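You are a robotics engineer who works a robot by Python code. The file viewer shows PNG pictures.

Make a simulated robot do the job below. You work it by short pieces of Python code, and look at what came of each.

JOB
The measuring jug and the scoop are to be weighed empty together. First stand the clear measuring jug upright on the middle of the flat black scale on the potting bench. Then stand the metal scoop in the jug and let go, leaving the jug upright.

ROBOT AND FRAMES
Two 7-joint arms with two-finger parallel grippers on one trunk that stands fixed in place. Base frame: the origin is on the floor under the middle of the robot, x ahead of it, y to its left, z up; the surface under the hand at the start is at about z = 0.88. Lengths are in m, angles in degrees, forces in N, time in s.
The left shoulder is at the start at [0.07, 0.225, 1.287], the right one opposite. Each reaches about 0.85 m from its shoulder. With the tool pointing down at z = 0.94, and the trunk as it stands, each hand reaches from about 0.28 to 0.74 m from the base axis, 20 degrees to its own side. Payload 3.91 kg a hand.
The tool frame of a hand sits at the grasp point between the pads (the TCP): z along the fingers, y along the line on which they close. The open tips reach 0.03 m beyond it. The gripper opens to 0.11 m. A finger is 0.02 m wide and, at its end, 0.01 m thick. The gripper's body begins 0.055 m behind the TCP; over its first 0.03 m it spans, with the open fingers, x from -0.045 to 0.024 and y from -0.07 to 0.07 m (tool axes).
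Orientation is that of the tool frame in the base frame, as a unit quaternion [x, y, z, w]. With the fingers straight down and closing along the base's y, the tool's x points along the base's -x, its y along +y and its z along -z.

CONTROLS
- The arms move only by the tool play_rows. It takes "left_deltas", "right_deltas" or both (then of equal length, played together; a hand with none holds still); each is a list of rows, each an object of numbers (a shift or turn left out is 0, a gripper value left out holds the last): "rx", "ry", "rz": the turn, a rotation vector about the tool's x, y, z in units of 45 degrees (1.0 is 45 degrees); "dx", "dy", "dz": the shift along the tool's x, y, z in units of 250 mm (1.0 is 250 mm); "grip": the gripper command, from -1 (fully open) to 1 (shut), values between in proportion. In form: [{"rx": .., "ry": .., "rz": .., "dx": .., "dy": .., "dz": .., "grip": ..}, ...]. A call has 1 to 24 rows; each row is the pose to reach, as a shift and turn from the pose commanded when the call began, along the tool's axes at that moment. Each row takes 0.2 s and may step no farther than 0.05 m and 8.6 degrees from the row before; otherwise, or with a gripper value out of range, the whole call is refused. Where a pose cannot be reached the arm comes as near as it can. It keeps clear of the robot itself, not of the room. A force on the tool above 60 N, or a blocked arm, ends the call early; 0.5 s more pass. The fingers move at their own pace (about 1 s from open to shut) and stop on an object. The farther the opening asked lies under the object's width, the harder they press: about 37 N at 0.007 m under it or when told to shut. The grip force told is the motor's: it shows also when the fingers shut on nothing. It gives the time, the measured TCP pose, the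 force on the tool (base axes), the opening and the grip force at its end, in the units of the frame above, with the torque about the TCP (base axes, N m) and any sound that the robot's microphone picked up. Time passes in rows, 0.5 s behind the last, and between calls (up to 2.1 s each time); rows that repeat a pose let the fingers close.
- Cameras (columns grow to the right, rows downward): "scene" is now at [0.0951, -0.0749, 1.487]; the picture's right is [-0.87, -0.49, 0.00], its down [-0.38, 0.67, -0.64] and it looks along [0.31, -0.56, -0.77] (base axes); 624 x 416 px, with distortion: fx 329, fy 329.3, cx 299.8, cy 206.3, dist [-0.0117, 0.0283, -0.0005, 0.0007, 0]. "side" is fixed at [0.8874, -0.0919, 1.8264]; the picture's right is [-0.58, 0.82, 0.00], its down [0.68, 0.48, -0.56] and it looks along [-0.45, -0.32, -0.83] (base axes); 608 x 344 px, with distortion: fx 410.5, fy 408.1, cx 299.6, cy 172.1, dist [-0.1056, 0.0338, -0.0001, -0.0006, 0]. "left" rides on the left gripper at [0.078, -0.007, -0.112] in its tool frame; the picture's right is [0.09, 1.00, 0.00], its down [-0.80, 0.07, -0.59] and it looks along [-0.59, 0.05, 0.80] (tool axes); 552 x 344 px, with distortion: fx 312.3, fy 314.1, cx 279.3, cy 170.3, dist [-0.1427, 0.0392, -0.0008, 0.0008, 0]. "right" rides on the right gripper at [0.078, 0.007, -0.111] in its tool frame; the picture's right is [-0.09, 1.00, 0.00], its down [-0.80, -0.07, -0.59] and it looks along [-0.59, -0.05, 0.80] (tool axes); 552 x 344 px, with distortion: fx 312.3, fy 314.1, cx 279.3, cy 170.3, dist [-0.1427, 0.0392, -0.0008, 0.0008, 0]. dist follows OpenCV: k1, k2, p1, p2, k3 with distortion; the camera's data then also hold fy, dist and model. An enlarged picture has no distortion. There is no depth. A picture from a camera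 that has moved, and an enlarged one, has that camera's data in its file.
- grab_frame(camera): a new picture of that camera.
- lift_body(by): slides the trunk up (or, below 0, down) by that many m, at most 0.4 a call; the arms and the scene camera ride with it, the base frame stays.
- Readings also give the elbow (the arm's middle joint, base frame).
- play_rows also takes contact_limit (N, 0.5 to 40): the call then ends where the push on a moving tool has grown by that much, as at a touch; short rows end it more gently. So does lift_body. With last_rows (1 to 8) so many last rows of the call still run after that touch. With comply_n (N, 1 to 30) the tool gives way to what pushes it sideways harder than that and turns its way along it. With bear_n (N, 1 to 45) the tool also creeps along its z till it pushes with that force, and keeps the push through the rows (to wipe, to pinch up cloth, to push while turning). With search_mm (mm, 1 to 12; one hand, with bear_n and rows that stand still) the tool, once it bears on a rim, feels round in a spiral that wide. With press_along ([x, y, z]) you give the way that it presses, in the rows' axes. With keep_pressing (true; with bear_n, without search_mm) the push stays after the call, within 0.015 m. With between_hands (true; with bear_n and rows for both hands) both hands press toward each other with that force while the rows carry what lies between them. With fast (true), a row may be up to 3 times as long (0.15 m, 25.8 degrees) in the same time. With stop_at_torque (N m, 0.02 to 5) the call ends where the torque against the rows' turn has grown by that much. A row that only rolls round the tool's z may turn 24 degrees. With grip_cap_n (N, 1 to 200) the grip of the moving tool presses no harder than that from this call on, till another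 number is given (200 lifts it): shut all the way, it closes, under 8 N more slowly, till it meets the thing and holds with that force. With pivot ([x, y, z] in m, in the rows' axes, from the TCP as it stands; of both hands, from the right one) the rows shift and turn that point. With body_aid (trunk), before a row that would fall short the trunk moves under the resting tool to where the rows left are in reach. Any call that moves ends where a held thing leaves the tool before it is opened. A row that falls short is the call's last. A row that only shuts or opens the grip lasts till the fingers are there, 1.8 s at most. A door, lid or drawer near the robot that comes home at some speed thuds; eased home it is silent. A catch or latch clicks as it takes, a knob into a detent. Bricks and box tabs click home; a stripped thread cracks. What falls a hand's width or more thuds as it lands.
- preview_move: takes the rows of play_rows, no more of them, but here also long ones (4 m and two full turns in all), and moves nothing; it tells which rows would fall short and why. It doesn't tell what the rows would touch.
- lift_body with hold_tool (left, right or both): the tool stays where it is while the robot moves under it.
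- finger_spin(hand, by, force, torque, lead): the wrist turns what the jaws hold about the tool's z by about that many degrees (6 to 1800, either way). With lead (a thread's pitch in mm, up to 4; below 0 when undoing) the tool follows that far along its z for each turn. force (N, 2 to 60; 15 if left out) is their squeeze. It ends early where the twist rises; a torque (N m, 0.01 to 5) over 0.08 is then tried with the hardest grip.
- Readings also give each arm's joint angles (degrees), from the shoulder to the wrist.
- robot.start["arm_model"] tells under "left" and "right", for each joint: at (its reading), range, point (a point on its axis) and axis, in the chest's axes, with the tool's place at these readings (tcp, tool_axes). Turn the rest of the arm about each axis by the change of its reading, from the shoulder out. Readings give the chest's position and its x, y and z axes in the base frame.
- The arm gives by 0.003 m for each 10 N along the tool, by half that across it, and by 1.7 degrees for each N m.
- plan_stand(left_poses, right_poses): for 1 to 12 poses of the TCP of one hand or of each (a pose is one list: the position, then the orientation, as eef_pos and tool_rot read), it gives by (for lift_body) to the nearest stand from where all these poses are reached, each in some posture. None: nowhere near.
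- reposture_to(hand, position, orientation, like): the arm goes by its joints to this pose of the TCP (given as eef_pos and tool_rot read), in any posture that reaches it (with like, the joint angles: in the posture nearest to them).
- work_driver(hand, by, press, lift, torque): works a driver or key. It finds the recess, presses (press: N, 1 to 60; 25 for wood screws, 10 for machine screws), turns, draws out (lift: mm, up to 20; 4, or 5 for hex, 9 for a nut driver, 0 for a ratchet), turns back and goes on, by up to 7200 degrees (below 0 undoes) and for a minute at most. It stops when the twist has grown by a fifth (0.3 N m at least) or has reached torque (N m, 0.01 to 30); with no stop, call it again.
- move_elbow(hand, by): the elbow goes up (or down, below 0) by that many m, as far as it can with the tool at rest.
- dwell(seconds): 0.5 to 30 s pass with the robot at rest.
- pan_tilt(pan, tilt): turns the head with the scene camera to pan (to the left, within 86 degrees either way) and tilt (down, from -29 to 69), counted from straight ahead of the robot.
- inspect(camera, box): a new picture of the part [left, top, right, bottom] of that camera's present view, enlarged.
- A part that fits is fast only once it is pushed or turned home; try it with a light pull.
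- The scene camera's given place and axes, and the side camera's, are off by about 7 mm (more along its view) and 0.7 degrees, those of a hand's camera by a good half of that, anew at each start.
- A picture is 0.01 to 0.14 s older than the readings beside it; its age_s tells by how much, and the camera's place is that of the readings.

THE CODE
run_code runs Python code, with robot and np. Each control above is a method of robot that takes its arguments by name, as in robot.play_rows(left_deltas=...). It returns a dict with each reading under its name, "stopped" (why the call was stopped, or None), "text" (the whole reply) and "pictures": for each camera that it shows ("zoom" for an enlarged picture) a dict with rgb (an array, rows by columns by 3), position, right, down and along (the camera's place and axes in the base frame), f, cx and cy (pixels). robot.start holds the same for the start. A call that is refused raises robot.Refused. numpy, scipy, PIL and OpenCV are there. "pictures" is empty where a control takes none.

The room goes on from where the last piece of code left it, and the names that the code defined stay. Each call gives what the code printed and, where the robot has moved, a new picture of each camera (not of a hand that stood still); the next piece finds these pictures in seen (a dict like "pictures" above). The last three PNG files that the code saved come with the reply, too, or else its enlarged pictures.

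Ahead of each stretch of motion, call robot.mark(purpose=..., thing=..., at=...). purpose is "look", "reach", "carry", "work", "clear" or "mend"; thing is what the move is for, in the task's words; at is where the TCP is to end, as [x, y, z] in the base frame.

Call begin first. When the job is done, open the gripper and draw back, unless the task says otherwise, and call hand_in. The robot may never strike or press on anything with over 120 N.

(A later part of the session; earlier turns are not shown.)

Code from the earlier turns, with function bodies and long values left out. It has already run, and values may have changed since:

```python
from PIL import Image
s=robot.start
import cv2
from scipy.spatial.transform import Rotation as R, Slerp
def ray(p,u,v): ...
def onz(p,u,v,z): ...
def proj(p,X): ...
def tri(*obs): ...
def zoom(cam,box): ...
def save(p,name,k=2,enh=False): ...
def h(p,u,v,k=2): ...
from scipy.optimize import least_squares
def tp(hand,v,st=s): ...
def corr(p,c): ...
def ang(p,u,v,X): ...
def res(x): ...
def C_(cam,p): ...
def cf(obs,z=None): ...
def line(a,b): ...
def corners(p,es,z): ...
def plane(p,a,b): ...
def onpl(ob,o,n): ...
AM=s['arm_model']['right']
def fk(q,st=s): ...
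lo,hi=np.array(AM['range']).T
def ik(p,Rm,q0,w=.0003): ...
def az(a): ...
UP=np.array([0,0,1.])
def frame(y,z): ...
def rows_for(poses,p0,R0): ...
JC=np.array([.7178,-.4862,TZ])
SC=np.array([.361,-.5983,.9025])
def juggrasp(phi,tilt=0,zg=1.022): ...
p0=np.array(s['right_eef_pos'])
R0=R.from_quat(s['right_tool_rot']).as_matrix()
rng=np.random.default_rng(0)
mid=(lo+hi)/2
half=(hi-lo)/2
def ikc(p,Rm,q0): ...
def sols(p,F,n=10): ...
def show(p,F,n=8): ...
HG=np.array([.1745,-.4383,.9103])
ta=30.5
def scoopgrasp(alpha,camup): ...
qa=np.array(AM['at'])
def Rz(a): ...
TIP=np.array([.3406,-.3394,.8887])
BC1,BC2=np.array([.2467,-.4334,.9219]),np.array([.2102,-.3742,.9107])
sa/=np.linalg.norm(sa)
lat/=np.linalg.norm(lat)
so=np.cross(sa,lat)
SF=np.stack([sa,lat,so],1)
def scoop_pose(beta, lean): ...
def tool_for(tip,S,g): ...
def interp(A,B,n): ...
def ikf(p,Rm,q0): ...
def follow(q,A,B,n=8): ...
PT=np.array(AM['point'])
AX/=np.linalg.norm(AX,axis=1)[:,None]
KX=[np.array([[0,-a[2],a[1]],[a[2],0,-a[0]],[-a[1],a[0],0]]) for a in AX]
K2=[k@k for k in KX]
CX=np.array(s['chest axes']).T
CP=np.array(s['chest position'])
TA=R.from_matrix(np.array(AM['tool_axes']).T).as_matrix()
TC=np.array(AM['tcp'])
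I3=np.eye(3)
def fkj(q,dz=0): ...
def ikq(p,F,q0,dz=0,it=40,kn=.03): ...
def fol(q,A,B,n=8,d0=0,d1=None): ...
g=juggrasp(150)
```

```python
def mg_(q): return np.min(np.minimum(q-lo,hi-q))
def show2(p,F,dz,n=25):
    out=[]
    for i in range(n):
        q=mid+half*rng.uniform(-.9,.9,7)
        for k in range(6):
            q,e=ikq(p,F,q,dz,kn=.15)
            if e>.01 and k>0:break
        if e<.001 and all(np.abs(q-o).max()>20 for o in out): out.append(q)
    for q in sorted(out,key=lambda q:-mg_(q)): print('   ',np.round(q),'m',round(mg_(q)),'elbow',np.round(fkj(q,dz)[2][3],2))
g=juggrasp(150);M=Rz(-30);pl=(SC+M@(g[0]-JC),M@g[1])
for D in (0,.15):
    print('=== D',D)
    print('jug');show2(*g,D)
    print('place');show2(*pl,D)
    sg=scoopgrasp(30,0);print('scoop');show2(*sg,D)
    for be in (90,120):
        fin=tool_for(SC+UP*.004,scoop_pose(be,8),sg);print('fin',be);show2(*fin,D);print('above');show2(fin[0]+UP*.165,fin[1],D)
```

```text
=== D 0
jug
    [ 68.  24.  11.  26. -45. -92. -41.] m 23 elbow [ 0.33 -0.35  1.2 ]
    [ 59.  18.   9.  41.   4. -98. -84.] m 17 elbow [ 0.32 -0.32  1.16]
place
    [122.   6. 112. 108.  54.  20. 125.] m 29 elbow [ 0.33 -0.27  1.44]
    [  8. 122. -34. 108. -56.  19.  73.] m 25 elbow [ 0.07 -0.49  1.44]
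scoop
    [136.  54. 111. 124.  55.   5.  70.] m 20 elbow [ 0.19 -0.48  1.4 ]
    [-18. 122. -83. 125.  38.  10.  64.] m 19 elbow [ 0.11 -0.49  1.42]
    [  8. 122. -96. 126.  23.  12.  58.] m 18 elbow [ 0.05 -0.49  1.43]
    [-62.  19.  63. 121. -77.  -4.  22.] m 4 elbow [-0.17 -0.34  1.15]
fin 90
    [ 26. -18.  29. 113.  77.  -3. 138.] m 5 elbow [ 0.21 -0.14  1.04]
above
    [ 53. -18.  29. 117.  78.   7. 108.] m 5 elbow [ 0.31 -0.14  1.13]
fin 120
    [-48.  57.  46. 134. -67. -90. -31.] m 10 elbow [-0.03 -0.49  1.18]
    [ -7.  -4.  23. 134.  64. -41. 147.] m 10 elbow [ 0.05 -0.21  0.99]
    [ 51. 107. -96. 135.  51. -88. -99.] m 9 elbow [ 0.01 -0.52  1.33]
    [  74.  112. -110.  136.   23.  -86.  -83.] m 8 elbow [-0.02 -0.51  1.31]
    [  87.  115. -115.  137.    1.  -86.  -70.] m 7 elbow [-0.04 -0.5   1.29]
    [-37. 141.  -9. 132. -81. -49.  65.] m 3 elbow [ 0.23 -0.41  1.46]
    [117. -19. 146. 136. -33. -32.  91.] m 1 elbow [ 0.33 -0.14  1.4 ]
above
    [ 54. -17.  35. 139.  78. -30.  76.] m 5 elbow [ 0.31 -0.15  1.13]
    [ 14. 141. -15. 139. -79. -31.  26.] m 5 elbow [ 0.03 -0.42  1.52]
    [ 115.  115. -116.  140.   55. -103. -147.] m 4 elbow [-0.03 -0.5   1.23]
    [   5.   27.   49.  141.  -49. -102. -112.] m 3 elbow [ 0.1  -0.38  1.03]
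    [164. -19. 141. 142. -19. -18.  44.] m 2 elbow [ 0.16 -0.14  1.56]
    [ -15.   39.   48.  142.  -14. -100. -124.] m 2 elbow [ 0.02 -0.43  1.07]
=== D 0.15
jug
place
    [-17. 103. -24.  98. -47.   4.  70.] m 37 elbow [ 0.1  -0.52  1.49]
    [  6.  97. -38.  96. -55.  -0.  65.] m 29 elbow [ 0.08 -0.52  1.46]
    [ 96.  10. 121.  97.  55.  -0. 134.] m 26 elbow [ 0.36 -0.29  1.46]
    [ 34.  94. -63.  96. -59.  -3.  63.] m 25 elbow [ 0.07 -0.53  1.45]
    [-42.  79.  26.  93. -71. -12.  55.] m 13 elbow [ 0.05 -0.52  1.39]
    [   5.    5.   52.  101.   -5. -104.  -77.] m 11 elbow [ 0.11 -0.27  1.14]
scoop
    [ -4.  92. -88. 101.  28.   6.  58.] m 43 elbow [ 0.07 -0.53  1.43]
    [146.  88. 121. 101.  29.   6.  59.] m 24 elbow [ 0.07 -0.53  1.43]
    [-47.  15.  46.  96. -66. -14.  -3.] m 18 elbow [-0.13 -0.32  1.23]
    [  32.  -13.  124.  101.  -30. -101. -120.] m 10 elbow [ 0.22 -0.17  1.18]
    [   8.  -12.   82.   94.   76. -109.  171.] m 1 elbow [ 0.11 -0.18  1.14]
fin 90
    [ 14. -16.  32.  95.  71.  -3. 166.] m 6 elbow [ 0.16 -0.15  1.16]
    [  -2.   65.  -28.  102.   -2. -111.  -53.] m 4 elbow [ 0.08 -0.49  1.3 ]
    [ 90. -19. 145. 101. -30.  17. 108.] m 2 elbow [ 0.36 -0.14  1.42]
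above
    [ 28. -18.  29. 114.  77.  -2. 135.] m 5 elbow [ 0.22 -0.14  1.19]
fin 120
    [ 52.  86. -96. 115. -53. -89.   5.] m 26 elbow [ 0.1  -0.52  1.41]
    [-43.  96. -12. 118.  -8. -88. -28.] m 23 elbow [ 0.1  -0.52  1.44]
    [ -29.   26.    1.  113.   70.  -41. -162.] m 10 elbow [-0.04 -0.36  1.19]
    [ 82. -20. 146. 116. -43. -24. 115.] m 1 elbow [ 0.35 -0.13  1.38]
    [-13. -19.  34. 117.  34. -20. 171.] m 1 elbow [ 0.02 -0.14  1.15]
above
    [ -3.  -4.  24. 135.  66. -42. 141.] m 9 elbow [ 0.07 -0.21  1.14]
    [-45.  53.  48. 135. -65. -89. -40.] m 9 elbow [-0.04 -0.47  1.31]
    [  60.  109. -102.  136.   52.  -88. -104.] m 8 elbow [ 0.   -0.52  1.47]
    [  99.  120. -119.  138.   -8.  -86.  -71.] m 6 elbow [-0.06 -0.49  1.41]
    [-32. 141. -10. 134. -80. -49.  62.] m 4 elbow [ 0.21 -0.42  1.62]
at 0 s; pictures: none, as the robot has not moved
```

```python
for phi,t in [(120,30),(120,35),(110,30),(110,35),(100,35),(110,40),(90,35)]:
    p,F=juggrasp(phi,t,1.018)
    print(phi,t,[(np.round(q),round(e,4)) for q,e in [ikq(p,F,ikq(p,F,qa,d)[0],d) for d in (0,-.06)]])
    print('   ',robot.preview_move(right_deltas=rows_for([(p-F[:,2]*.08,F),(p,F),(p+UP*.06,F)],p0,R0))['text'])
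for phi,t in [(270,20),(270,25),(270,30),(280,30)]:
    p,F=juggrasp(phi,-t,1.018);F=F@Rz(180)
    print(phi,t,F[:,2],[(np.round(q),round(e,4)) for q,e in [ikq(p,F,ikq(p,F,qa,d)[0],d) for d in (0,-.06)]])
    print('   ',robot.preview_move(right_deltas=rows_for([(p-F[:,2]*.08,F),(p,F),(p+UP*.06,F)],p0,R0))['text'])
g=juggrasp(110,35,1.018)
for D in (0,.1):
    q,i=fol(qa,(p0,R0),g,12);print('D',D,np.round(q),i)
    lf=(g[0]+UP*max(D,.06),g[1]);M=Rz(-25);pl=(SC+M@(g[0]-JC),M@g[1]);up=(pl[0]+UP*.07,pl[1])
    q,i=fol(q,lf,up,8,D);q,j=fol(q,up,pl,3,D);print(' place',np.round(q),i,j,fkj(q,D)[2][3])
    q1,i=fol(q,pl,up,2,D)
    for al,cu in [(30,0),(40,0),(55,1)]:
        sg=scoopgrasp(al,cu);pre=(sg[0]+UP*.1,sg[1])
        q,i=fol(q1,up,pre,14,D);q,j=fol(q,pre,sg,3,D);print(' scoop',al,cu,np.round(q),i,j,fkj(q,D)[2][3])
        q2,j=fol(q,sg,pre,3,D)
        for be in (60,75,90,105,120):
            fin=tool_for(SC+UP*.004,scoop_pose(be,8),sg);ab=tool_for(SC+UP*.17,scoop_pose(be,0),sg)
            q,i=fol(q2,pre,ab,14,D);qq,j=fol(q,ab,fin,4,D);print('    beta',be,np.round(q),i,np.round(qq),j)
```

```text
120 30 [(array([-65., 146.,   5.,  59.,   7.,  34., 122.]), np.float64(0.0042)), (array([-62., 137.,  28.,  59., -25.,  36.,  97.]), np.float64(0.0))]
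    every row is in reach
120 35 [(array([-65., 143.,   5.,  61.,  12.,  30., 121.]), np.float64(0.0018)), (array([-61., 133.,  29.,  63., -20.,  33.,  97.]), np.float64(0.0))]
    every row is in reach
110 30 [(array([-65., 146.,  11.,  61.,  -3.,  29., 125.]), np.float64(0.0015)), (array([-61., 139.,  29.,  61., -27.,  30., 107.]), np.float64(0.0001))]
    every row is in reach
110 35 [(array([-65., 142.,  14.,  63.,  -2.,  24., 122.]), np.float64(0.0001)), (array([-60., 135.,  29.,  65., -22.,  26., 107.]), np.float64(0.0))]
    every row is in reach
100 35 [(array([-65., 145.,  14.,  64.,  -7.,  19., 131.]), np.float64(0.0001)), (array([-61., 138.,  29.,  65., -25.,  20., 117.]), np.float64(0.0001))]
    every row is in reach
110 40 [(array([-65., 139.,  15.,  66.,   2.,  20., 120.]), np.float64(0.0001)), (array([-60., 132.,  28.,  68., -17.,  22., 107.]), np.float64(0.0))]
    every row is in reach
90 35 [(array([-65., 146.,  18.,  65., -14.,  14., 138.]), np.float64(0.0067)), (array([-62., 142.,  30.,  64., -29.,  16., 127.]), np.float64(0.0))]
    every row is in reach
270 20 [ 0.342   0.0639 -0.9375] [(array([-65., 146.,  -0.,  52.,   0.,  39., 148.]), np.float64(0.0564)), (array([-65., 146.,   3.,  44.,  -4.,  48., 145.]), np.float64(0.0366))]
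    right hand would fall short: row 1, 2, 3 (row 1: joint 1, 2 at its end (1 is at the shoulder); short by 0.016 m and 1.0 degrees; no clear posture reaches the last pose from here; it does with the tool turned by [0.0, -30.0, -2.0] degrees about the base axes; with body_aid the robot looks for a place from which the rows are in reach)
270 25 [ 0.4226  0.0616 -0.9042] [(array([-65., 142.,   8.,  51.,  -8.,  41., 139.]), np.float64(0.0568)), (array([-65., 146.,  -1.,  44.,   5.,  48., 152.]), np.float64(0.031))]
    right hand would fall short: row 2, 3 (row 2: joint 1 at its end (1 is at the shoulder); short by 0.071 m and 0.0 degrees; another posture of the arm reaches the last pose; with body_aid the robot looks for a place from which the rows are in reach)
270 30 [ 0.5     0.0589 -0.864 ] [(array([-65., 139.,  12.,  53.,  -9.,  34., 135.]), np.float64(0.0464)), (array([-65., 142.,  11.,  46.,  -7.,  42., 138.]), np.float64(0.0228))]
    right hand would fall short: row 2, 3 (row 2: joint 1 at its end (1 is at the shoulder); short by 0.053 m and 0.0 degrees; another posture of the arm reaches the last pose; with body_aid the robot looks for a place from which the rows are in reach)
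280 30 [ 0.4822  0.1448 -0.864 ] [(array([-65., 138.,  14.,  53.,  -9.,  37., 125.]), np.float64(0.0601)), (array([-65., 140.,  13.,  45.,  -7.,  46., 129.]), np.float64(0.0402))]
    right hand would fall short: row 1, 2, 3 (row 1: joint 1 at its end (1 is at the shoulder); short by 0.006 m and 1.0 degrees; the last pose is in reach with the trunk moved by -0.05 m; with body_aid the robot looks for a place from which the rows are in reach)
D 0 [-65. 142.  14.  63.  -2.  24. 121.] (0.0, 1, 19)
 place [ 18. 130. -62. 121.  -7.   1. 109.] (0.0, 6, 18) (0.0, 10, 4) [ 0.0237 -0.466   1.4605]
 scoop 30 0 [  8. 122. -96. 126.  23.  12.  58.] (0.004, 1, 31) (0.0, 10, 8) [ 0.0475 -0.4895  1.428 ]
    beta 60 [-22. 146.  -8.  94. -83.  10.  44.] (0.104, 1, 72) [-52. 146.   3.  91. -83.   9.  65.] (0.094, 1, 8)
    beta 75 [-15. 146.  -7. 103. -83.   2.  39.] (0.072, 1, 73) [-48. 146.   3. 102. -83.  -3.  65.] (0.064, 1, 9)
    beta 90 [ -8. 146.  -6. 113. -83.  -6.  35.] (0.037, 1, 73) [-44. 146.   2. 113. -83. -15.  66.] (0.034, 1, 10)
    beta 105 [ -1. 146.  -7. 122. -82. -12.  30.] (0.011, 1, 72) [-42. 146.  -1. 124. -83. -29.  69.] (0.012, 1, 11)
    beta 120 [ 19. 139. -18. 130. -74. -22.  11.] (0.012, 1, 71) [-37. 139.  -8. 132. -83. -50.  65.] (0.0, 1, 22)
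 scoop 40 0 [  35.  123. -118.  122.   19.   22.   51.] (0.0, 1, 4) (0.0, 10, 7) [-0.0223 -0.4874  1.4011]
    beta 60 [-19. 146.  -7.  93. -83.  17.  44.] (0.081, 1, 88) [-50. 146.   4.  90. -83.  13.  64.] (0.068, 1, 8)
    beta 75 [-13. 146.  -6. 101. -83.  10.  37.] (0.051, 1, 93) [-45. 146.   5. 101. -83.   2.  63.] (0.04, 1, 9)
    beta 90 [ -7. 146.  -5. 109. -83.   4.  30.] (0.018, 1, 95) [-42. 146.   4. 113. -83.  -9.  64.] (0.009, 1, 10)
    beta 105 [  4. 145.  -9. 118. -79.  -2.  21.] (0.025, 1, 112) [-33. 141.  -2. 125. -79. -26.  58.] (0.0, 4, 13)
    beta 120 [ 22. 138. -17. 125. -74. -10.   4.] (0.022, 1, 130) [ -8. 123. -19. 133. -75. -48.  33.] (0.0, 9, 13)
 scoop 55 1 [ 117.  146. -129.   87.  -75.   40.  171.] (0.148, 1, 26) (0.096, 1, 9) [-0.1386 -0.4056  1.1666]
    beta 60 [-57. 146. -45.  51. -83.  92. 171.] (0.239, 1, 76) [-58. 146. -14.  38. -83.  62. 171.] (0.21, 1, 30)
    beta 75 [-32. 146. -18.  61. -83.  53. 171.] (0.168, 1, 33) [-65. 146. -23.  31. -83.  77. 171.] (0.193, 1, 51)
    beta 90 [ -3. 142.  -9.  86. -83.  24. 171.] (0.164, 1, 29) [ 150.  125. -140.  118.  -83.  -76.  171.] (0.131, 1, 86)
    beta 105 [ 13. 134. -10. 102. -83.  11. 171.] (0.139, 1, 14) [ 114.  112. -109.  124.  -83.  -50.  171.] (0.079, 1, 40)
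    beta 120 [ 27. 123. -10. 113. -83.  -1. 171.] (0.13, 1, 11) [ 92. 111. -89. 129. -83. -43. 171.] (0.025, 1, 29)
D 0.1 [-65. 142.  14.  63.  -2.  24. 121.] (0.0, 1, 19)
 place [ -7. 119. -56. 113.   9.  -7. 108.] (0.0, 9, 13) (0.0, 20, 4) [ 0.0961 -0.4965  1.5131]
 scoop 30 0 [-10. 101. -84. 110.  29.   6.  59.] (0.0, 16, 4) (0.0, 23, 7) [ 0.0784 -0.523   1.4255]
    beta 60 [-38. 146.  -3.  93. -83.  12.  55.] (0.065, 1, 13) [-65. 146.  10.  86. -83.   8.  71.] (0.068, 1, 9)
    beta 75 [-33. 146.  -2. 103. -83.   2.  53.] (0.038, 1, 14) [-65. 146.  10.  94. -83.  -5.  71.] (0.046, 1, 9)
    beta 90 [-28. 146.  -2. 113. -83.  -8.  51.] (0.009, 1, 15) [-65. 146.  10. 103. -83. -18.  74.] (0.026, 1, 10)
    beta 105 [-18. 145.  -9. 124. -77. -20.  45.] (0.0, 1, 15) [-65. 146.   6. 113. -83. -33.  78.] (0.013, 1, 13)
    beta 120 [ -1. 140. -23. 133. -64. -35.  25.] (0.0, 1, 15) [-65. 141.   1. 120. -83. -54.  78.] (0.006, 1, 21)
 scoop 40 0 [ -6.  96. -93. 104.  43.  14.  60.] (0.0, 16, 4) (0.0, 29, 7) [ 0.0699 -0.5254  1.3993]
    beta 60 [-35. 146.  -3.  91. -83.  18.  53.] (0.037, 1, 14) [-65. 146.  12.  84. -83.  11.  70.] (0.035, 1, 9)
    beta 75 [-30. 146.  -1. 101. -83.   9.  49.] (0.011, 1, 15) [-65. 146.  13.  93. -83.  -1.  70.] (0.012, 1, 10)
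    beta 90 [-22. 146.  -5. 112. -78.  -0.  45.] (0.0, 1, 16) [-63. 146.   9. 104. -79. -15.  71.] (0.0, 1, 11)
    beta 105 [ -9. 143. -13. 123. -70. -12.  35.] (0.0, 1, 15) [-58. 142.   4. 115. -75. -32.  68.] (0.0, 5, 14)
    beta 120 [  7. 141. -26. 130. -58. -22.  15.] (0.0, 1, 16) [-42. 117.  -2. 123. -72. -60.  40.] (0.0, 12, 19)
 scoop 55 1 [ 124.  146. -145.   79.  -60.   37.  171.] (0.069, 1, 27) (0.059, 1, 5) [-0.1232 -0.4023  1.2391]
    beta 60 [ 169.  134. -146.  115.   16. -114.   79.] (0.232, 1, 103) [ 169.  146. -146.  113.  -29. -114.  120.] (0.115, 1, 16)
    beta 75 [-35. 140.  -4.  61. -83.  35. 171.] (0.167, 1, 126) [-65.  77.  63. 101. -83. -38. 171.] (0.177, 1, 59)
    beta 90 [ 11. 117. -14.  96. -83.  -1. 171.] (0.126, 1, 33) [ 169.  146. -146.  109.  -68.  -96.  137.] (0.12, 1, 70)
    beta 105 [ 35. 114. -30. 110. -83. -12. 171.] (0.115, 1, 20) [ 145.  121. -146.  117.  -83.  -69.  171.] (0.069, 1, 43)
    beta 120 [ 41. 114. -34. 119. -83. -15. 171.] (0.072, 1, 16) [ 115.  107. -128.  122.  -74.  -58.  171.] (0.016, 1, 31)
at 0 s; pictures: scene, side
```

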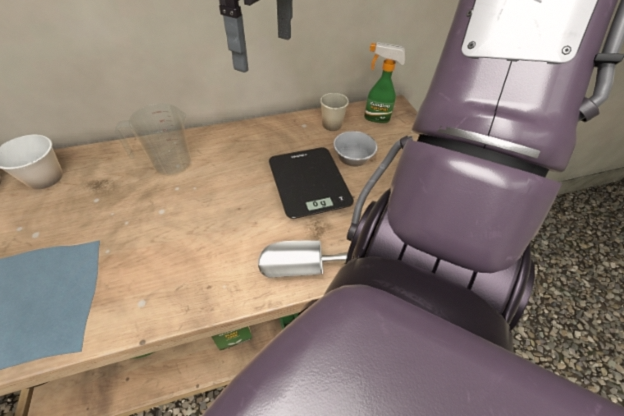

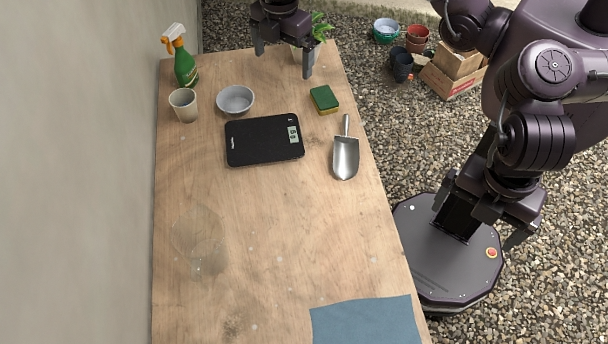

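```python
for phi,t in [(130,20),(130,25),(120,20),(120,25),(140,25)]:
    p,F=juggrasp(phi,t,1.018)
    print(phi,t,robot.preview_move(right_deltas=rows_for([(p+UP*.07,F),(p,F),(p+UP*.06,F)],p0,R0))['text'][:150])
def scoopgrasp(alpha,back=.011):
    z=-UP*np.cos(np.radians(alpha))+az(ta)*np.sin(np.radians(alpha))
    return HG-z*back,frame(az(ta+90),z)
g=juggrasp(122,30,1.018);M=Rz(-25);pl=(SC+M@(g[0]-JC),M@g[1])
def U(P,d): return (P[0]+UP*d,P[1])
for al in (35,42):
    sg=scoopgrasp(al)
    for be in (90,105,120,135):
        fin=tool_for(SC+UP*.004,scoop_pose(be,8),sg);ab=tool_for(SC+UP*.17,scoop_pose(be,0),sg)
        seq=[U(g,.07),g,U(g,.06),U(pl,.04),pl,U(pl,.08),U(sg,.15),sg,U(sg,.15),ab,fin,(fin[0]-fin[1][:,2]*.07+UP*.03,fin[1])]
        try: print(al,be,robot.preview_move(right_deltas=rows_for(seq,p0,R0))['text'])
        except robot.Refused as e: print(e)
```

```text
130 20 right hand would fall short: row 2 (row 2: joint 1, 2 at its end (1 is at the shoulder); short by 0.012 m and 0.0 degrees; another posture of the arm 
130 25 every row is in reach
120 20 right hand would fall short: row 2 (row 2: joint 1, 2 at its end (1 is at the shoulder); short by 0.018 m and 0.0 degrees; another posture of the arm 
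120 25 every row is in reach
140 25 right hand would fall short: row 2 (row 2: joint 1, 2 at its end (1 is at the shoulder); short by 0.02 m and 0.0 degrees; another posture of the arm r
35 90 right hand would fall short: row 7, 8, 9, 10, 11, 12 (row 7: joint 2, 5 at its end (1 is at the shoulder); short by 0.063 m and 7.0 degrees; the last pose is in reach with the trunk moved by -0.5 m; with body_aid the robot looks for a place from which the rows are in reach)
35 105 right hand would fall short: row 7, 8, 9, 10, 12 (row 7: joint 2, 5 at its end (1 is at the shoulder); short by 0.063 m and 7.0 degrees; the last pose is in reach with the trunk moved by 0.1 m; with body_aid the robot looks for a place from which the rows are in reach)
35 120 right hand would fall short: row 7, 8, 9, 10, 12 (row 7: joint 2, 5 at its end (1 is at the shoulder); short by 0.063 m and 7.0 degrees; the last pose is in reach with the trunk moved by 0.1 m; with body_aid the robot looks for a place from which the rows are in reach)
35 135 right hand would fall short: row 7, 8, 9, 10, 12 (row 7: joint 2, 5 at its end (1 is at the shoulder); short by 0.063 m and 7.0 degrees; the last pose is in reach with the trunk moved by 0.15 m; with body_aid the robot looks for a place from which the rows are in reach)
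42 90 right hand would fall short: row 7, 8, 9, 10, 11, 12 (row 7: joint 2 at its end (1 is at the shoulder); short by 0.08 m and 10.0 degrees; the last pose is in reach with the trunk moved by -0.45 m; with body_aid the robot looks for a place from which the rows are in reach)
42 105 right hand would fall short: row 7, 8, 9, 10, 12 (row 7: joint 2 at its end (1 is at the shoulder); short by 0.08 m and 10.0 degrees; the last pose is in reach with the trunk moved by 0.1 m; with body_aid the robot looks for a place from which the rows are in reach)
42 120 right hand would fall short: row 7, 8, 9, 10, 12 (row 7: joint 2 at its end (1 is at the shoulder); short by 0.08 m and 10.0 degrees; the last pose is in reach with the trunk moved by 0.1 m; with body_aid the robot looks for a place from which the rows are in reach)
42 135 right hand would fall short: row 7, 8, 9, 10, 12 (row 7: joint 2 at its end (1 is at the shoulder); short by 0.08 m and 10.0 degrees; the last pose is in reach with the trunk moved by 0.15 m; with body_aid the robot looks for a place from which the rows are in reach)
at 0 s; pictures: scene, side
```

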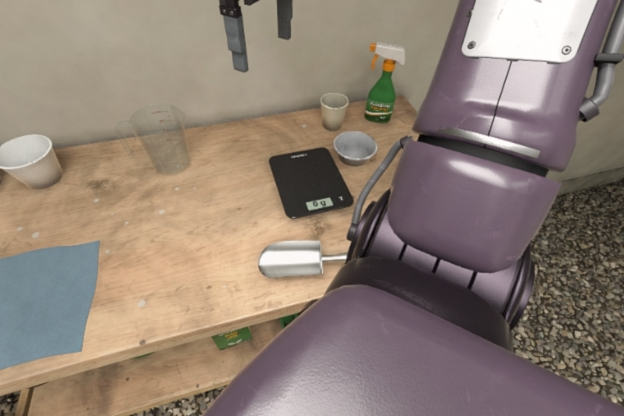

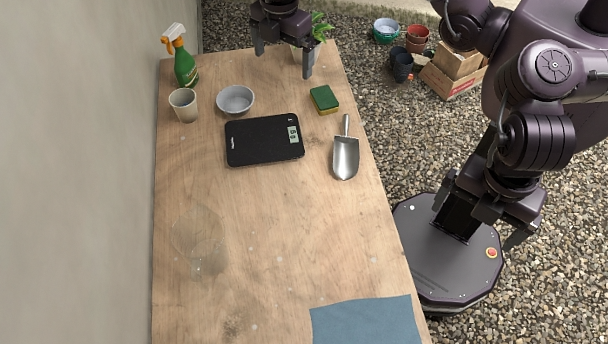

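```python
from scipy.interpolate import PchipInterpolator
ST=s
def cur(): return np.array(ST['right_eef_pos']),R.from_quat(ST['right_tool_rot']).as_matrix()
def gw(w): return float(np.clip(1-2*w/.11,-1,1))
def path(wps,step=.035,astep=7,grip=None,start=None,nmin=3):
    W=[start or cur()]+list(wps);Rs=R.from_matrix([w[1] for w in W])
    d=[max(np.linalg.norm(W[i+1][0]-W[i][0])/step,np.degrees((Rs[i].inv()*Rs[i+1]).magnitude())/astep,1e-3) for i in range(len(W)-1)]
    T=np.r_[0,np.cumsum(d)];fp=PchipInterpolator(T,[w[0] for w in W]);sl=Slerp(T,Rs)
    n=max(nmin,int(np.ceil(T[-1]+1.9)));w=np.ones(n);w[0]=.4;w[-1]=.3
    if n>3: w[1]=.8;w[-2]=.65
    ts=np.minimum(np.cumsum(w)/w.sum()*T[-1],T[-1])
    return [(fp(t),sl(t).as_matrix(),grip) for t in ts]
def rep(r):
    print('stopped:',r['stopped'],'t',r['time_s'])
    for k in ('eef_pos','tool_rot','ft_force','wrist_torque','width','gripper_force','joint angles','elbow'): print(' ',k,r['right_'+k])
    print('  trunk',r['trunk travel left (down, up)'])
def play(poses,**kw):
    global ST
    ST=robot.play_rows(right_deltas=rows_for(poses,*cur()),**kw);rep(ST);return ST
def prev(poses): return robot.preview_move(right_deltas=rows_for(poses,*cur()))['text']
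PHI=124
g=juggrasp(PHI,28,1.014);g=(g[0]-az(PHI-90)*.004,g[1])
pre=U(g,.07)
ps=path([(pre[0]+np.array([-.05,-.005,.07]),interp(cur(),pre,10)[8][1]),pre],grip=gw(.042))
t=prev(ps+[g]);print(len(ps),t)
if t.startswith('every'):
    robot.mark(purpose='reach',thing='clear measuring jug',at=g[0].tolist())
    play(ps);print(pre[0])
```

```text
13 every row is in reach
stopped: None t 3.8
  eef_pos [0.6816, -0.4397, 1.0854]
  tool_rot [-0.29, 0.926, 0.038, 0.239]
  ft_force [-0.1, -0.3, 0.4]
  wrist_torque [0.0, 0.04, -0.01]
  width 0.0424
  gripper_force 0.0
  joint angles [-58.4, 136.7, 26.6, 61.3, -27.6, 38.7, 92.6]
  elbow [0.2699, -0.4238, 1.3893]
  trunk [-0.782, 0.158]
[ 0.6822 -0.4406  1.084 ]
at 4 s; pictures: scene, right, side
```

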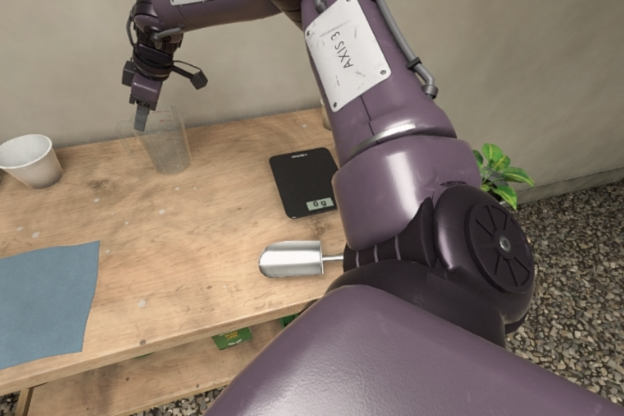

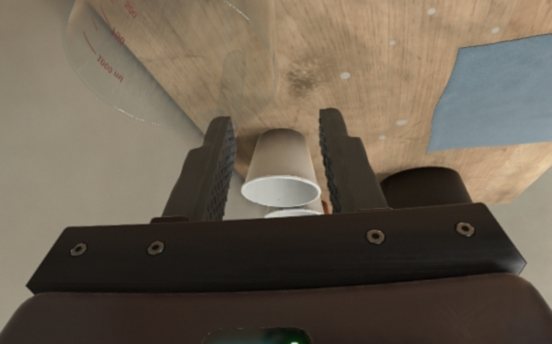

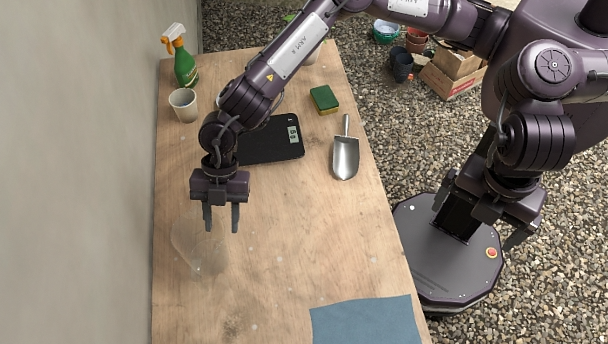

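```python
def circ(c,r,n=60): return np.array([c+r*az(a) for a in np.linspace(0,360,n,endpoint=False)])
def over(p,sets,name,k=2,enh=False):
    im=cv2.resize(p['rgb'],None,fx=k,fy=k,interpolation=cv2.INTER_CUBIC)
    if enh:
        f=im.astype(float);l,h_=np.percentile(f,1),np.percentile(f,99.7);im=np.clip((f-l)/(h_-l)*255,0,255).astype(np.uint8)
    im=np.ascontiguousarray(im)
    for X,col in sets:
        for u,v in proj(p,X):
            if abs(u)<2000 and abs(v)<2000: cv2.circle(im,(int((u+.5)*k),int((v+.5)*k)),2,col,-1)
    Image.fromarray(im).save(name)
sets=[(circ(JC+UP*.144,.0586),(0,255,0)),(circ(JC+UP*.003,.048),(0,255,255)),(np.array([g[0]]),(255,0,0))]
over(C_('right',seen['right']),sets,'a.png',2,True)
over(C_('scene',zoom('scene',[100,50,230,180])),sets,'b.png')
print(prev(path([g],step=.02)))
```

```text
every row is in reach
at 4 s; pictures: scene, side, a.png, b.png
```

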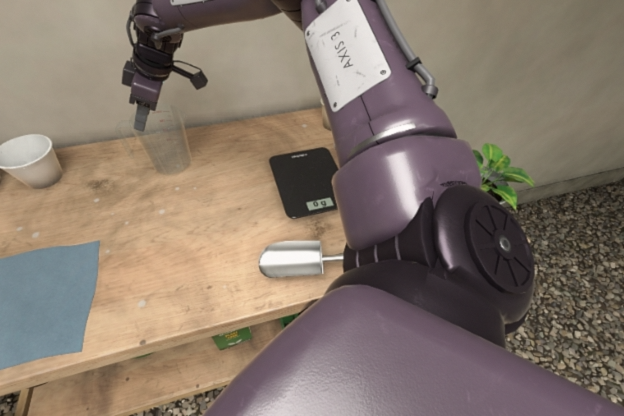

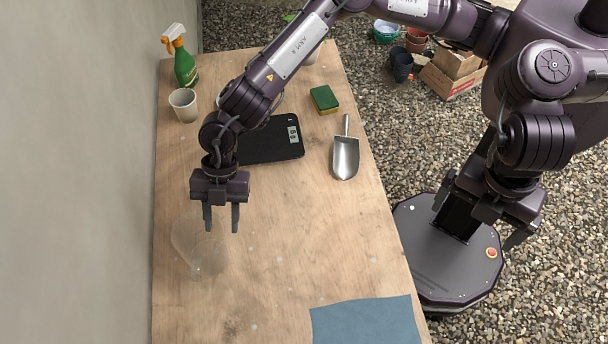

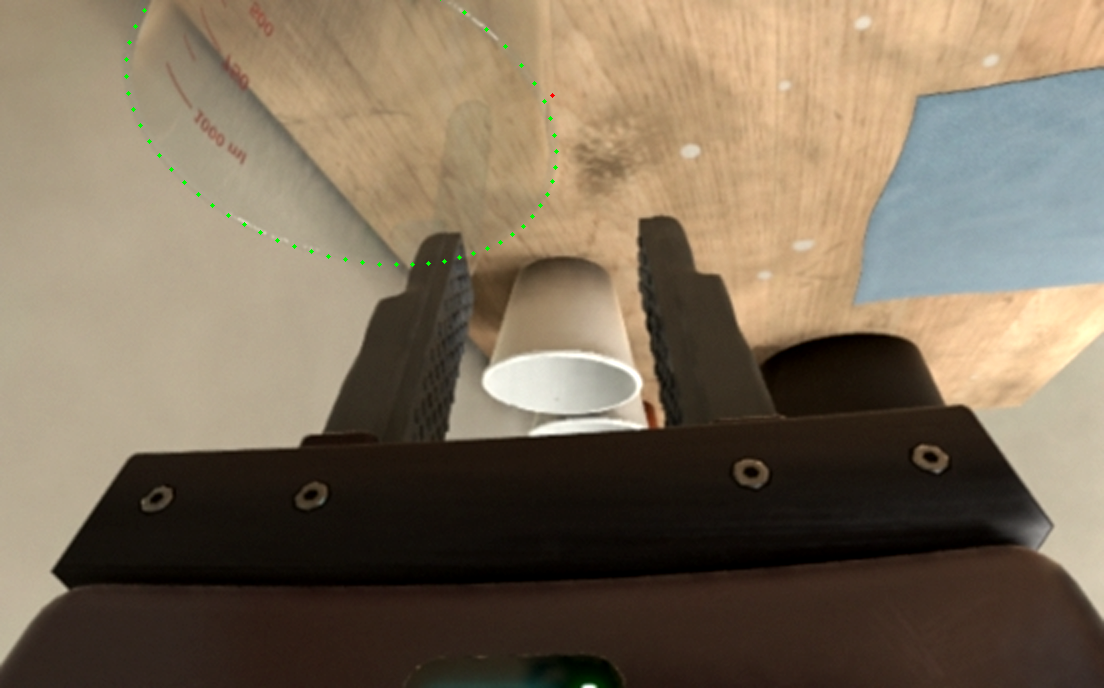

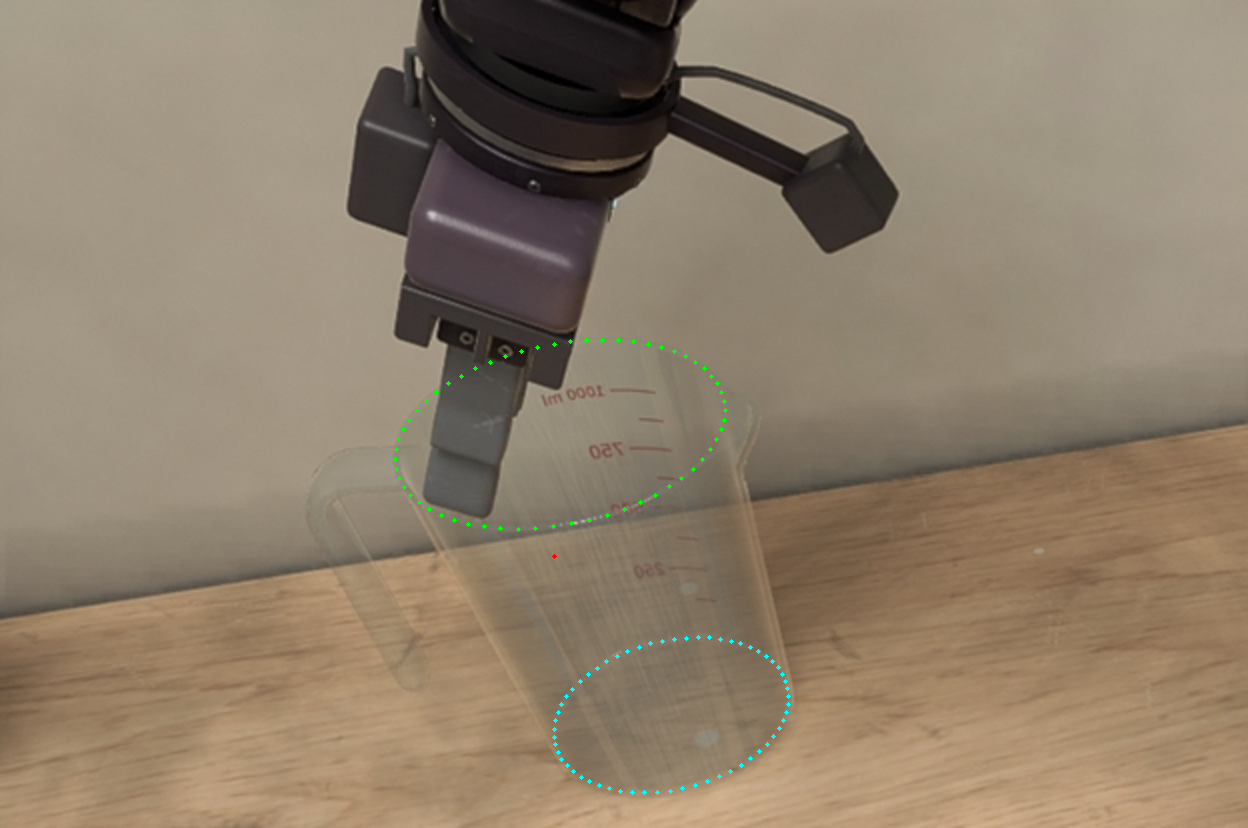

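```python
r=play(path([g],step=.02))
if r['stopped'] is None and np.linalg.norm(cur()[0]-g[0])<.004 and np.linalg.norm(r['right_ft_force'])<3:
    play([(*cur(),1.0)],grip_cap_n=22)
print(g[0],R.from_matrix(g[1]).as_quat())
over(C_('scene',zoom('scene',[100,60,230,190])),sets,'b.png')
```

```text
stopped: None t 6.4
  eef_pos [0.6806, -0.439, 1.0146]
  tool_rot [-0.293, 0.924, 0.041, 0.24]
  ft_force [0.0, 0.3, 0.1]
  wrist_torque [0.01, -0.01, 0.03]
  width 0.0424
  gripper_force 0.1
  joint angles [-65.0, 141.6, 13.4, 60.1, -3.8, 36.9, 107.8]
  elbow [0.2938, -0.4069, 1.3719]
  trunk [-0.782, 0.158]
stopped: None t 9.0
  eef_pos [0.6808, -0.4392, 1.0148]
  tool_rot [-0.294, 0.924, 0.04, 0.24]
  ft_force [0.9, -0.6, 3.4]
  wrist_torque [-0.04, 0.04, 0.01]
  width 0.0065
  gripper_force 28.7
  joint angles [-65.1, 141.7, 13.5, 59.9, -3.9, 37.0, 107.7]
  elbow [0.296, -0.4048, 1.3702]
  trunk [-0.782, 0.158]
[ 0.6822 -0.4406  1.014 ] [-0.2914  0.925   0.0391  0.2409]
at 9 s; pictures: scene, right, side, b.png
```

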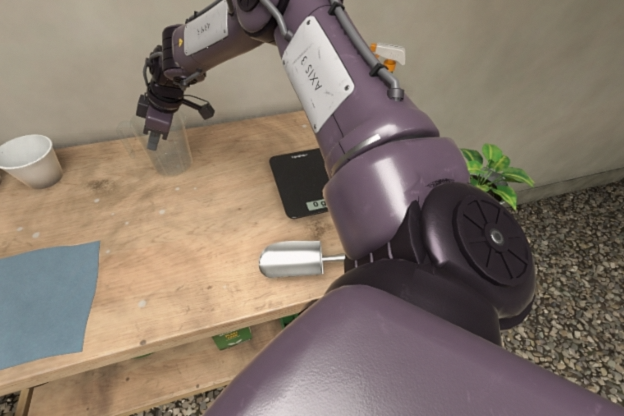

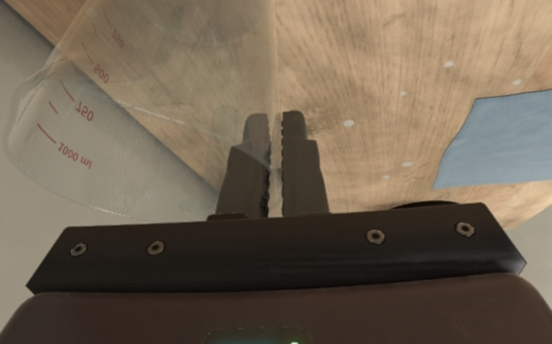

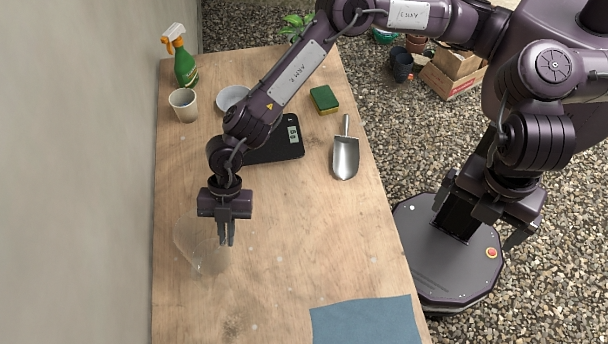

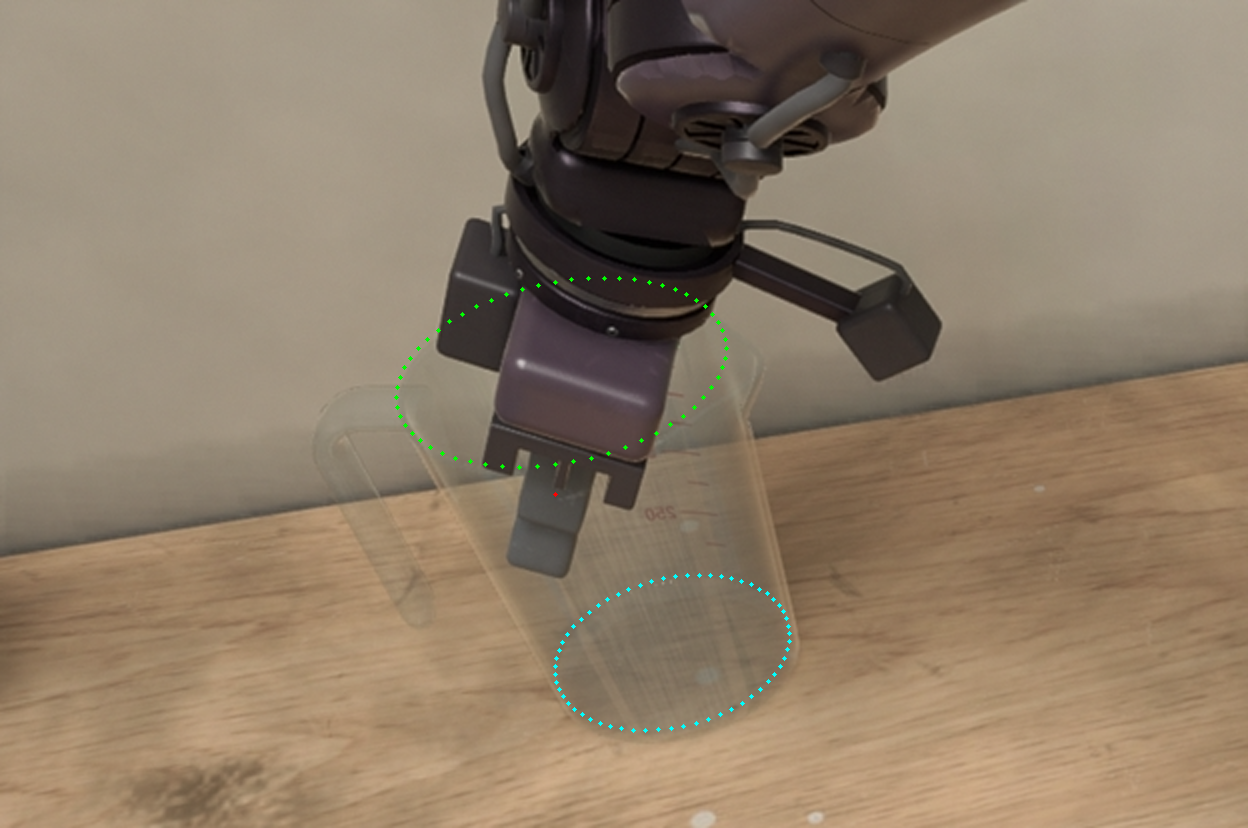

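```python
G=cur();JC2=JC+np.r_[(G[0]-g[0])[:2],0]
M=Rz(-20);pl=(SC+M@(G[0]-JC2),M@G[1])
m1=interp(G,pl,20)
ps=path([U(G,.03),U(m1[2],.07),U(m1[16],.06),U(pl,.025)],step=.03)
t=prev(ps+[pl]);print(len(ps),t)
if t.startswith('every'):
    robot.mark(purpose='carry',thing='clear measuring jug',at=pl[0].tolist())
    play(ps);print(U(pl,.025)[0])
    def jugsets():
        p,F=cur();T=lambda X:(X-G[0])@G[1]@F.T+p
        return [(T(circ(JC2+UP*.144,.0586,30)),(0,255,0)),(T(circ(JC2+UP*.003,.048,30)),(0,255,255)),(np.array([SC]),(255,0,0))]
    za=C_('side',zoom('side',[200,70,320,180]));over(za,jugsets(),'a.png')
    zb=C_('scene',zoom('scene',[245,100,375,225]));over(zb,jugsets(),'b.png')
    zc=C_('right',robot.grab_frame(camera='right')['pictures']['right']);over(zc,jugsets(),'c.png')
```

```text
16 every row is in reach
stopped: stopped in row 10 (right hand): the held thing left the tool; the commanded pose is now the measured one t 11.3
  eef_pos [0.4896, -0.4999, 1.0888]
  tool_rot [-0.199, 0.948, 0.014, 0.247]
  ft_force [0.0, 0.2, 0.4]
  wrist_torque [0.03, 0.0, 0.0]
  width 0.0
  gripper_force 0.1
  joint angles [-7.5, 129.2, -24.9, 103.1, -16.3, 24.8, 100.0]
  elbow [0.1125, -0.4618, 1.4631]
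  trunk [-0.781, 0.159]
[ 0.3432 -0.5433  1.0593]
at 11 s; pictures: scene, right, side, a.png, b.png, c.png
```

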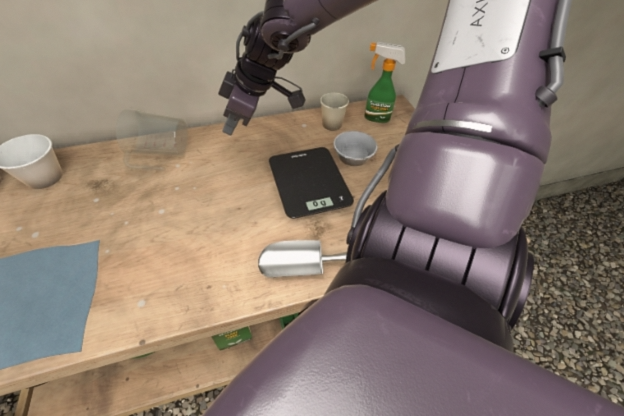

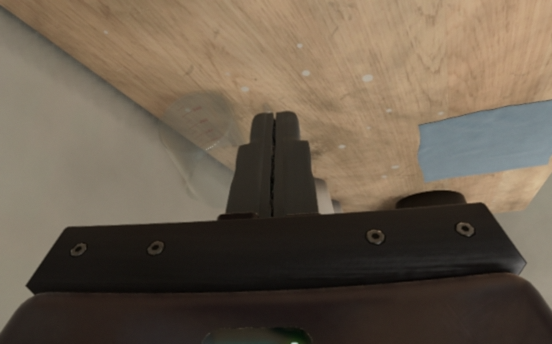

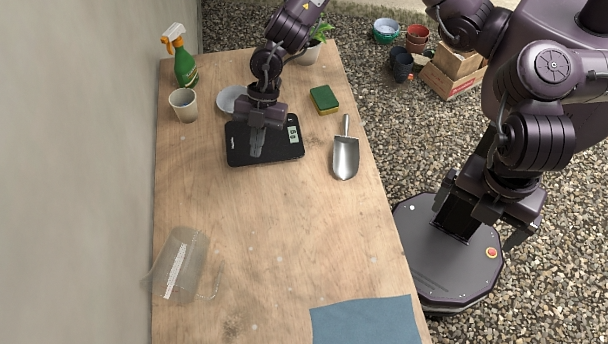

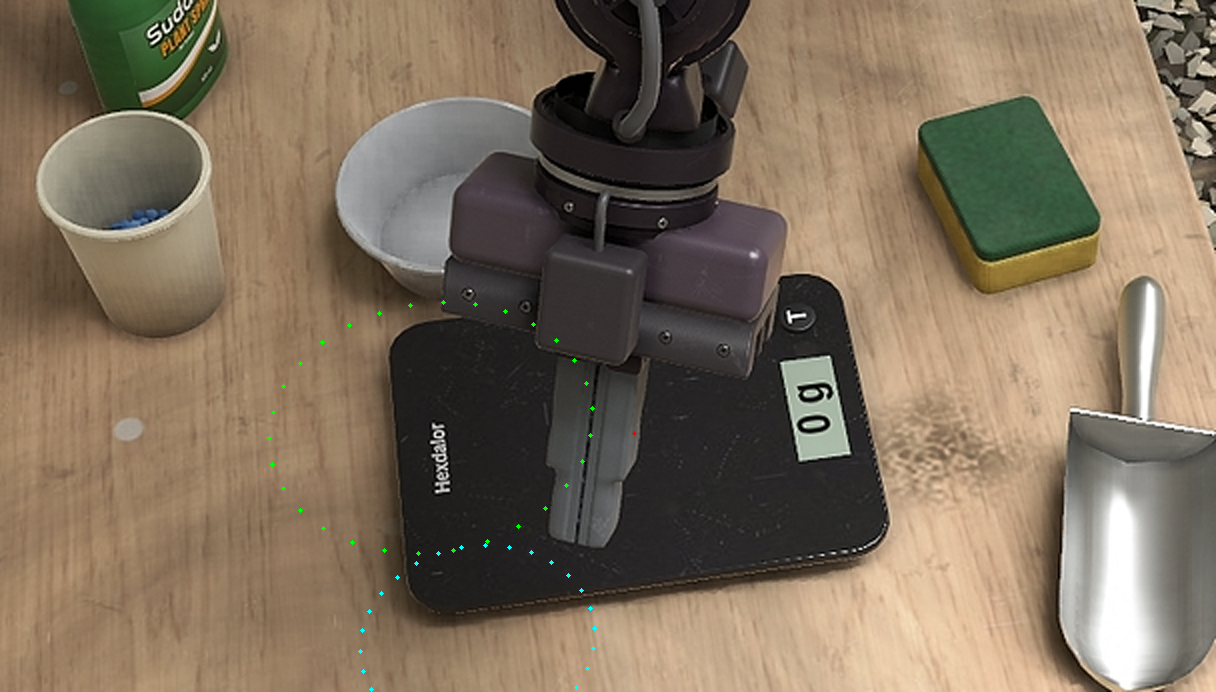

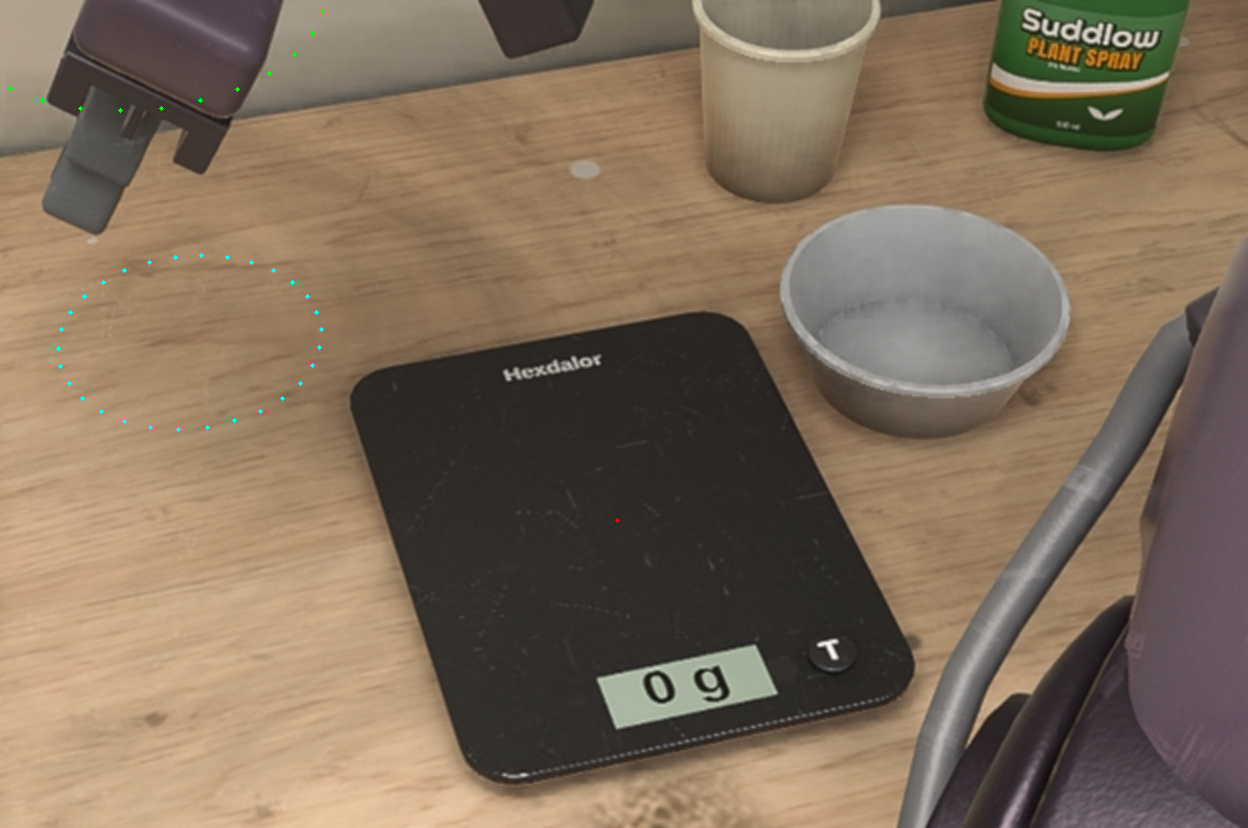

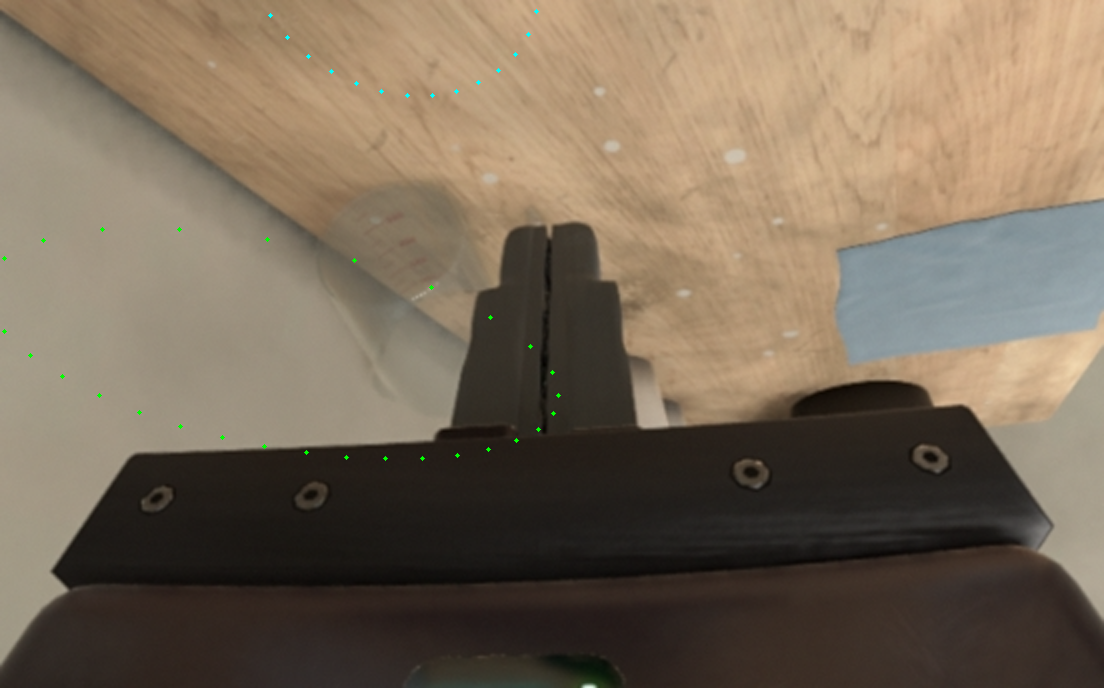

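```python
print(ST['text'])
Y1=C_('side',zoom('side',[125,215,240,315]));Y2=C_('scene',zoom('scene',[100,98,200,178]));Y3=C_('right',zoom('right',[140,80,290,215]));Y4=C_('left',zoom('left',[0,110,130,240]))
save(Y1,'a.png',2,True);save(Y2,'b.png',2,True);save(Y3,'c.png',2,True)
```

```text
time_s: 11.3
left_eef_pos: [0.5108, -0.0313, 1.2813]
left_tool_rot: [-0.001, 1.0, 0.001, 0.0]
left_ft_force: [0.4, 0.1, -0.8]
left_wrist_torque: [-0.01, 0.04, 0.01]
left_width: 0.1102
left_gripper_force: 0.0
left_joint angles: [139.7, -10.3, -125.2, 60.1, -84.0, 63.0, 147.2]
left_elbow: [0.2671, 0.153, 1.5021]
right_eef_pos: [0.4896, -0.4999, 1.0888]
right_tool_rot: [-0.199, 0.948, 0.014, 0.247]
right_ft_force: [0.0, 0.2, 0.4]
right_wrist_torque: [0.03, 0.0, 0.0]
right_width: 0.0
right_gripper_force: 0.1
right_joint angles: [-7.5, 129.2, -24.9, 103.1, -16.3, 24.8, 100.0]
right_elbow: [0.1125, -0.4618, 1.4631]
right joints allow a turn about the tool's z of: [90.0, -290.0]
trunk travel left (down, up): [-0.781, 0.159]
chest position: [0.0037, -0.0026, 1.2855]
chest axes: [[1.0, 0.0001, -0.0027], [-0.0001, 1.0, 0.0025], [0.0027, -0.0025, 1.0]]
head pan, tilt: [-60.9, 50.3]
stopped in row 10 (right hand): the held thing left the tool; the commanded pose is now the measured one
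at 11 s; pictures: a.png, b.png, c.png
```

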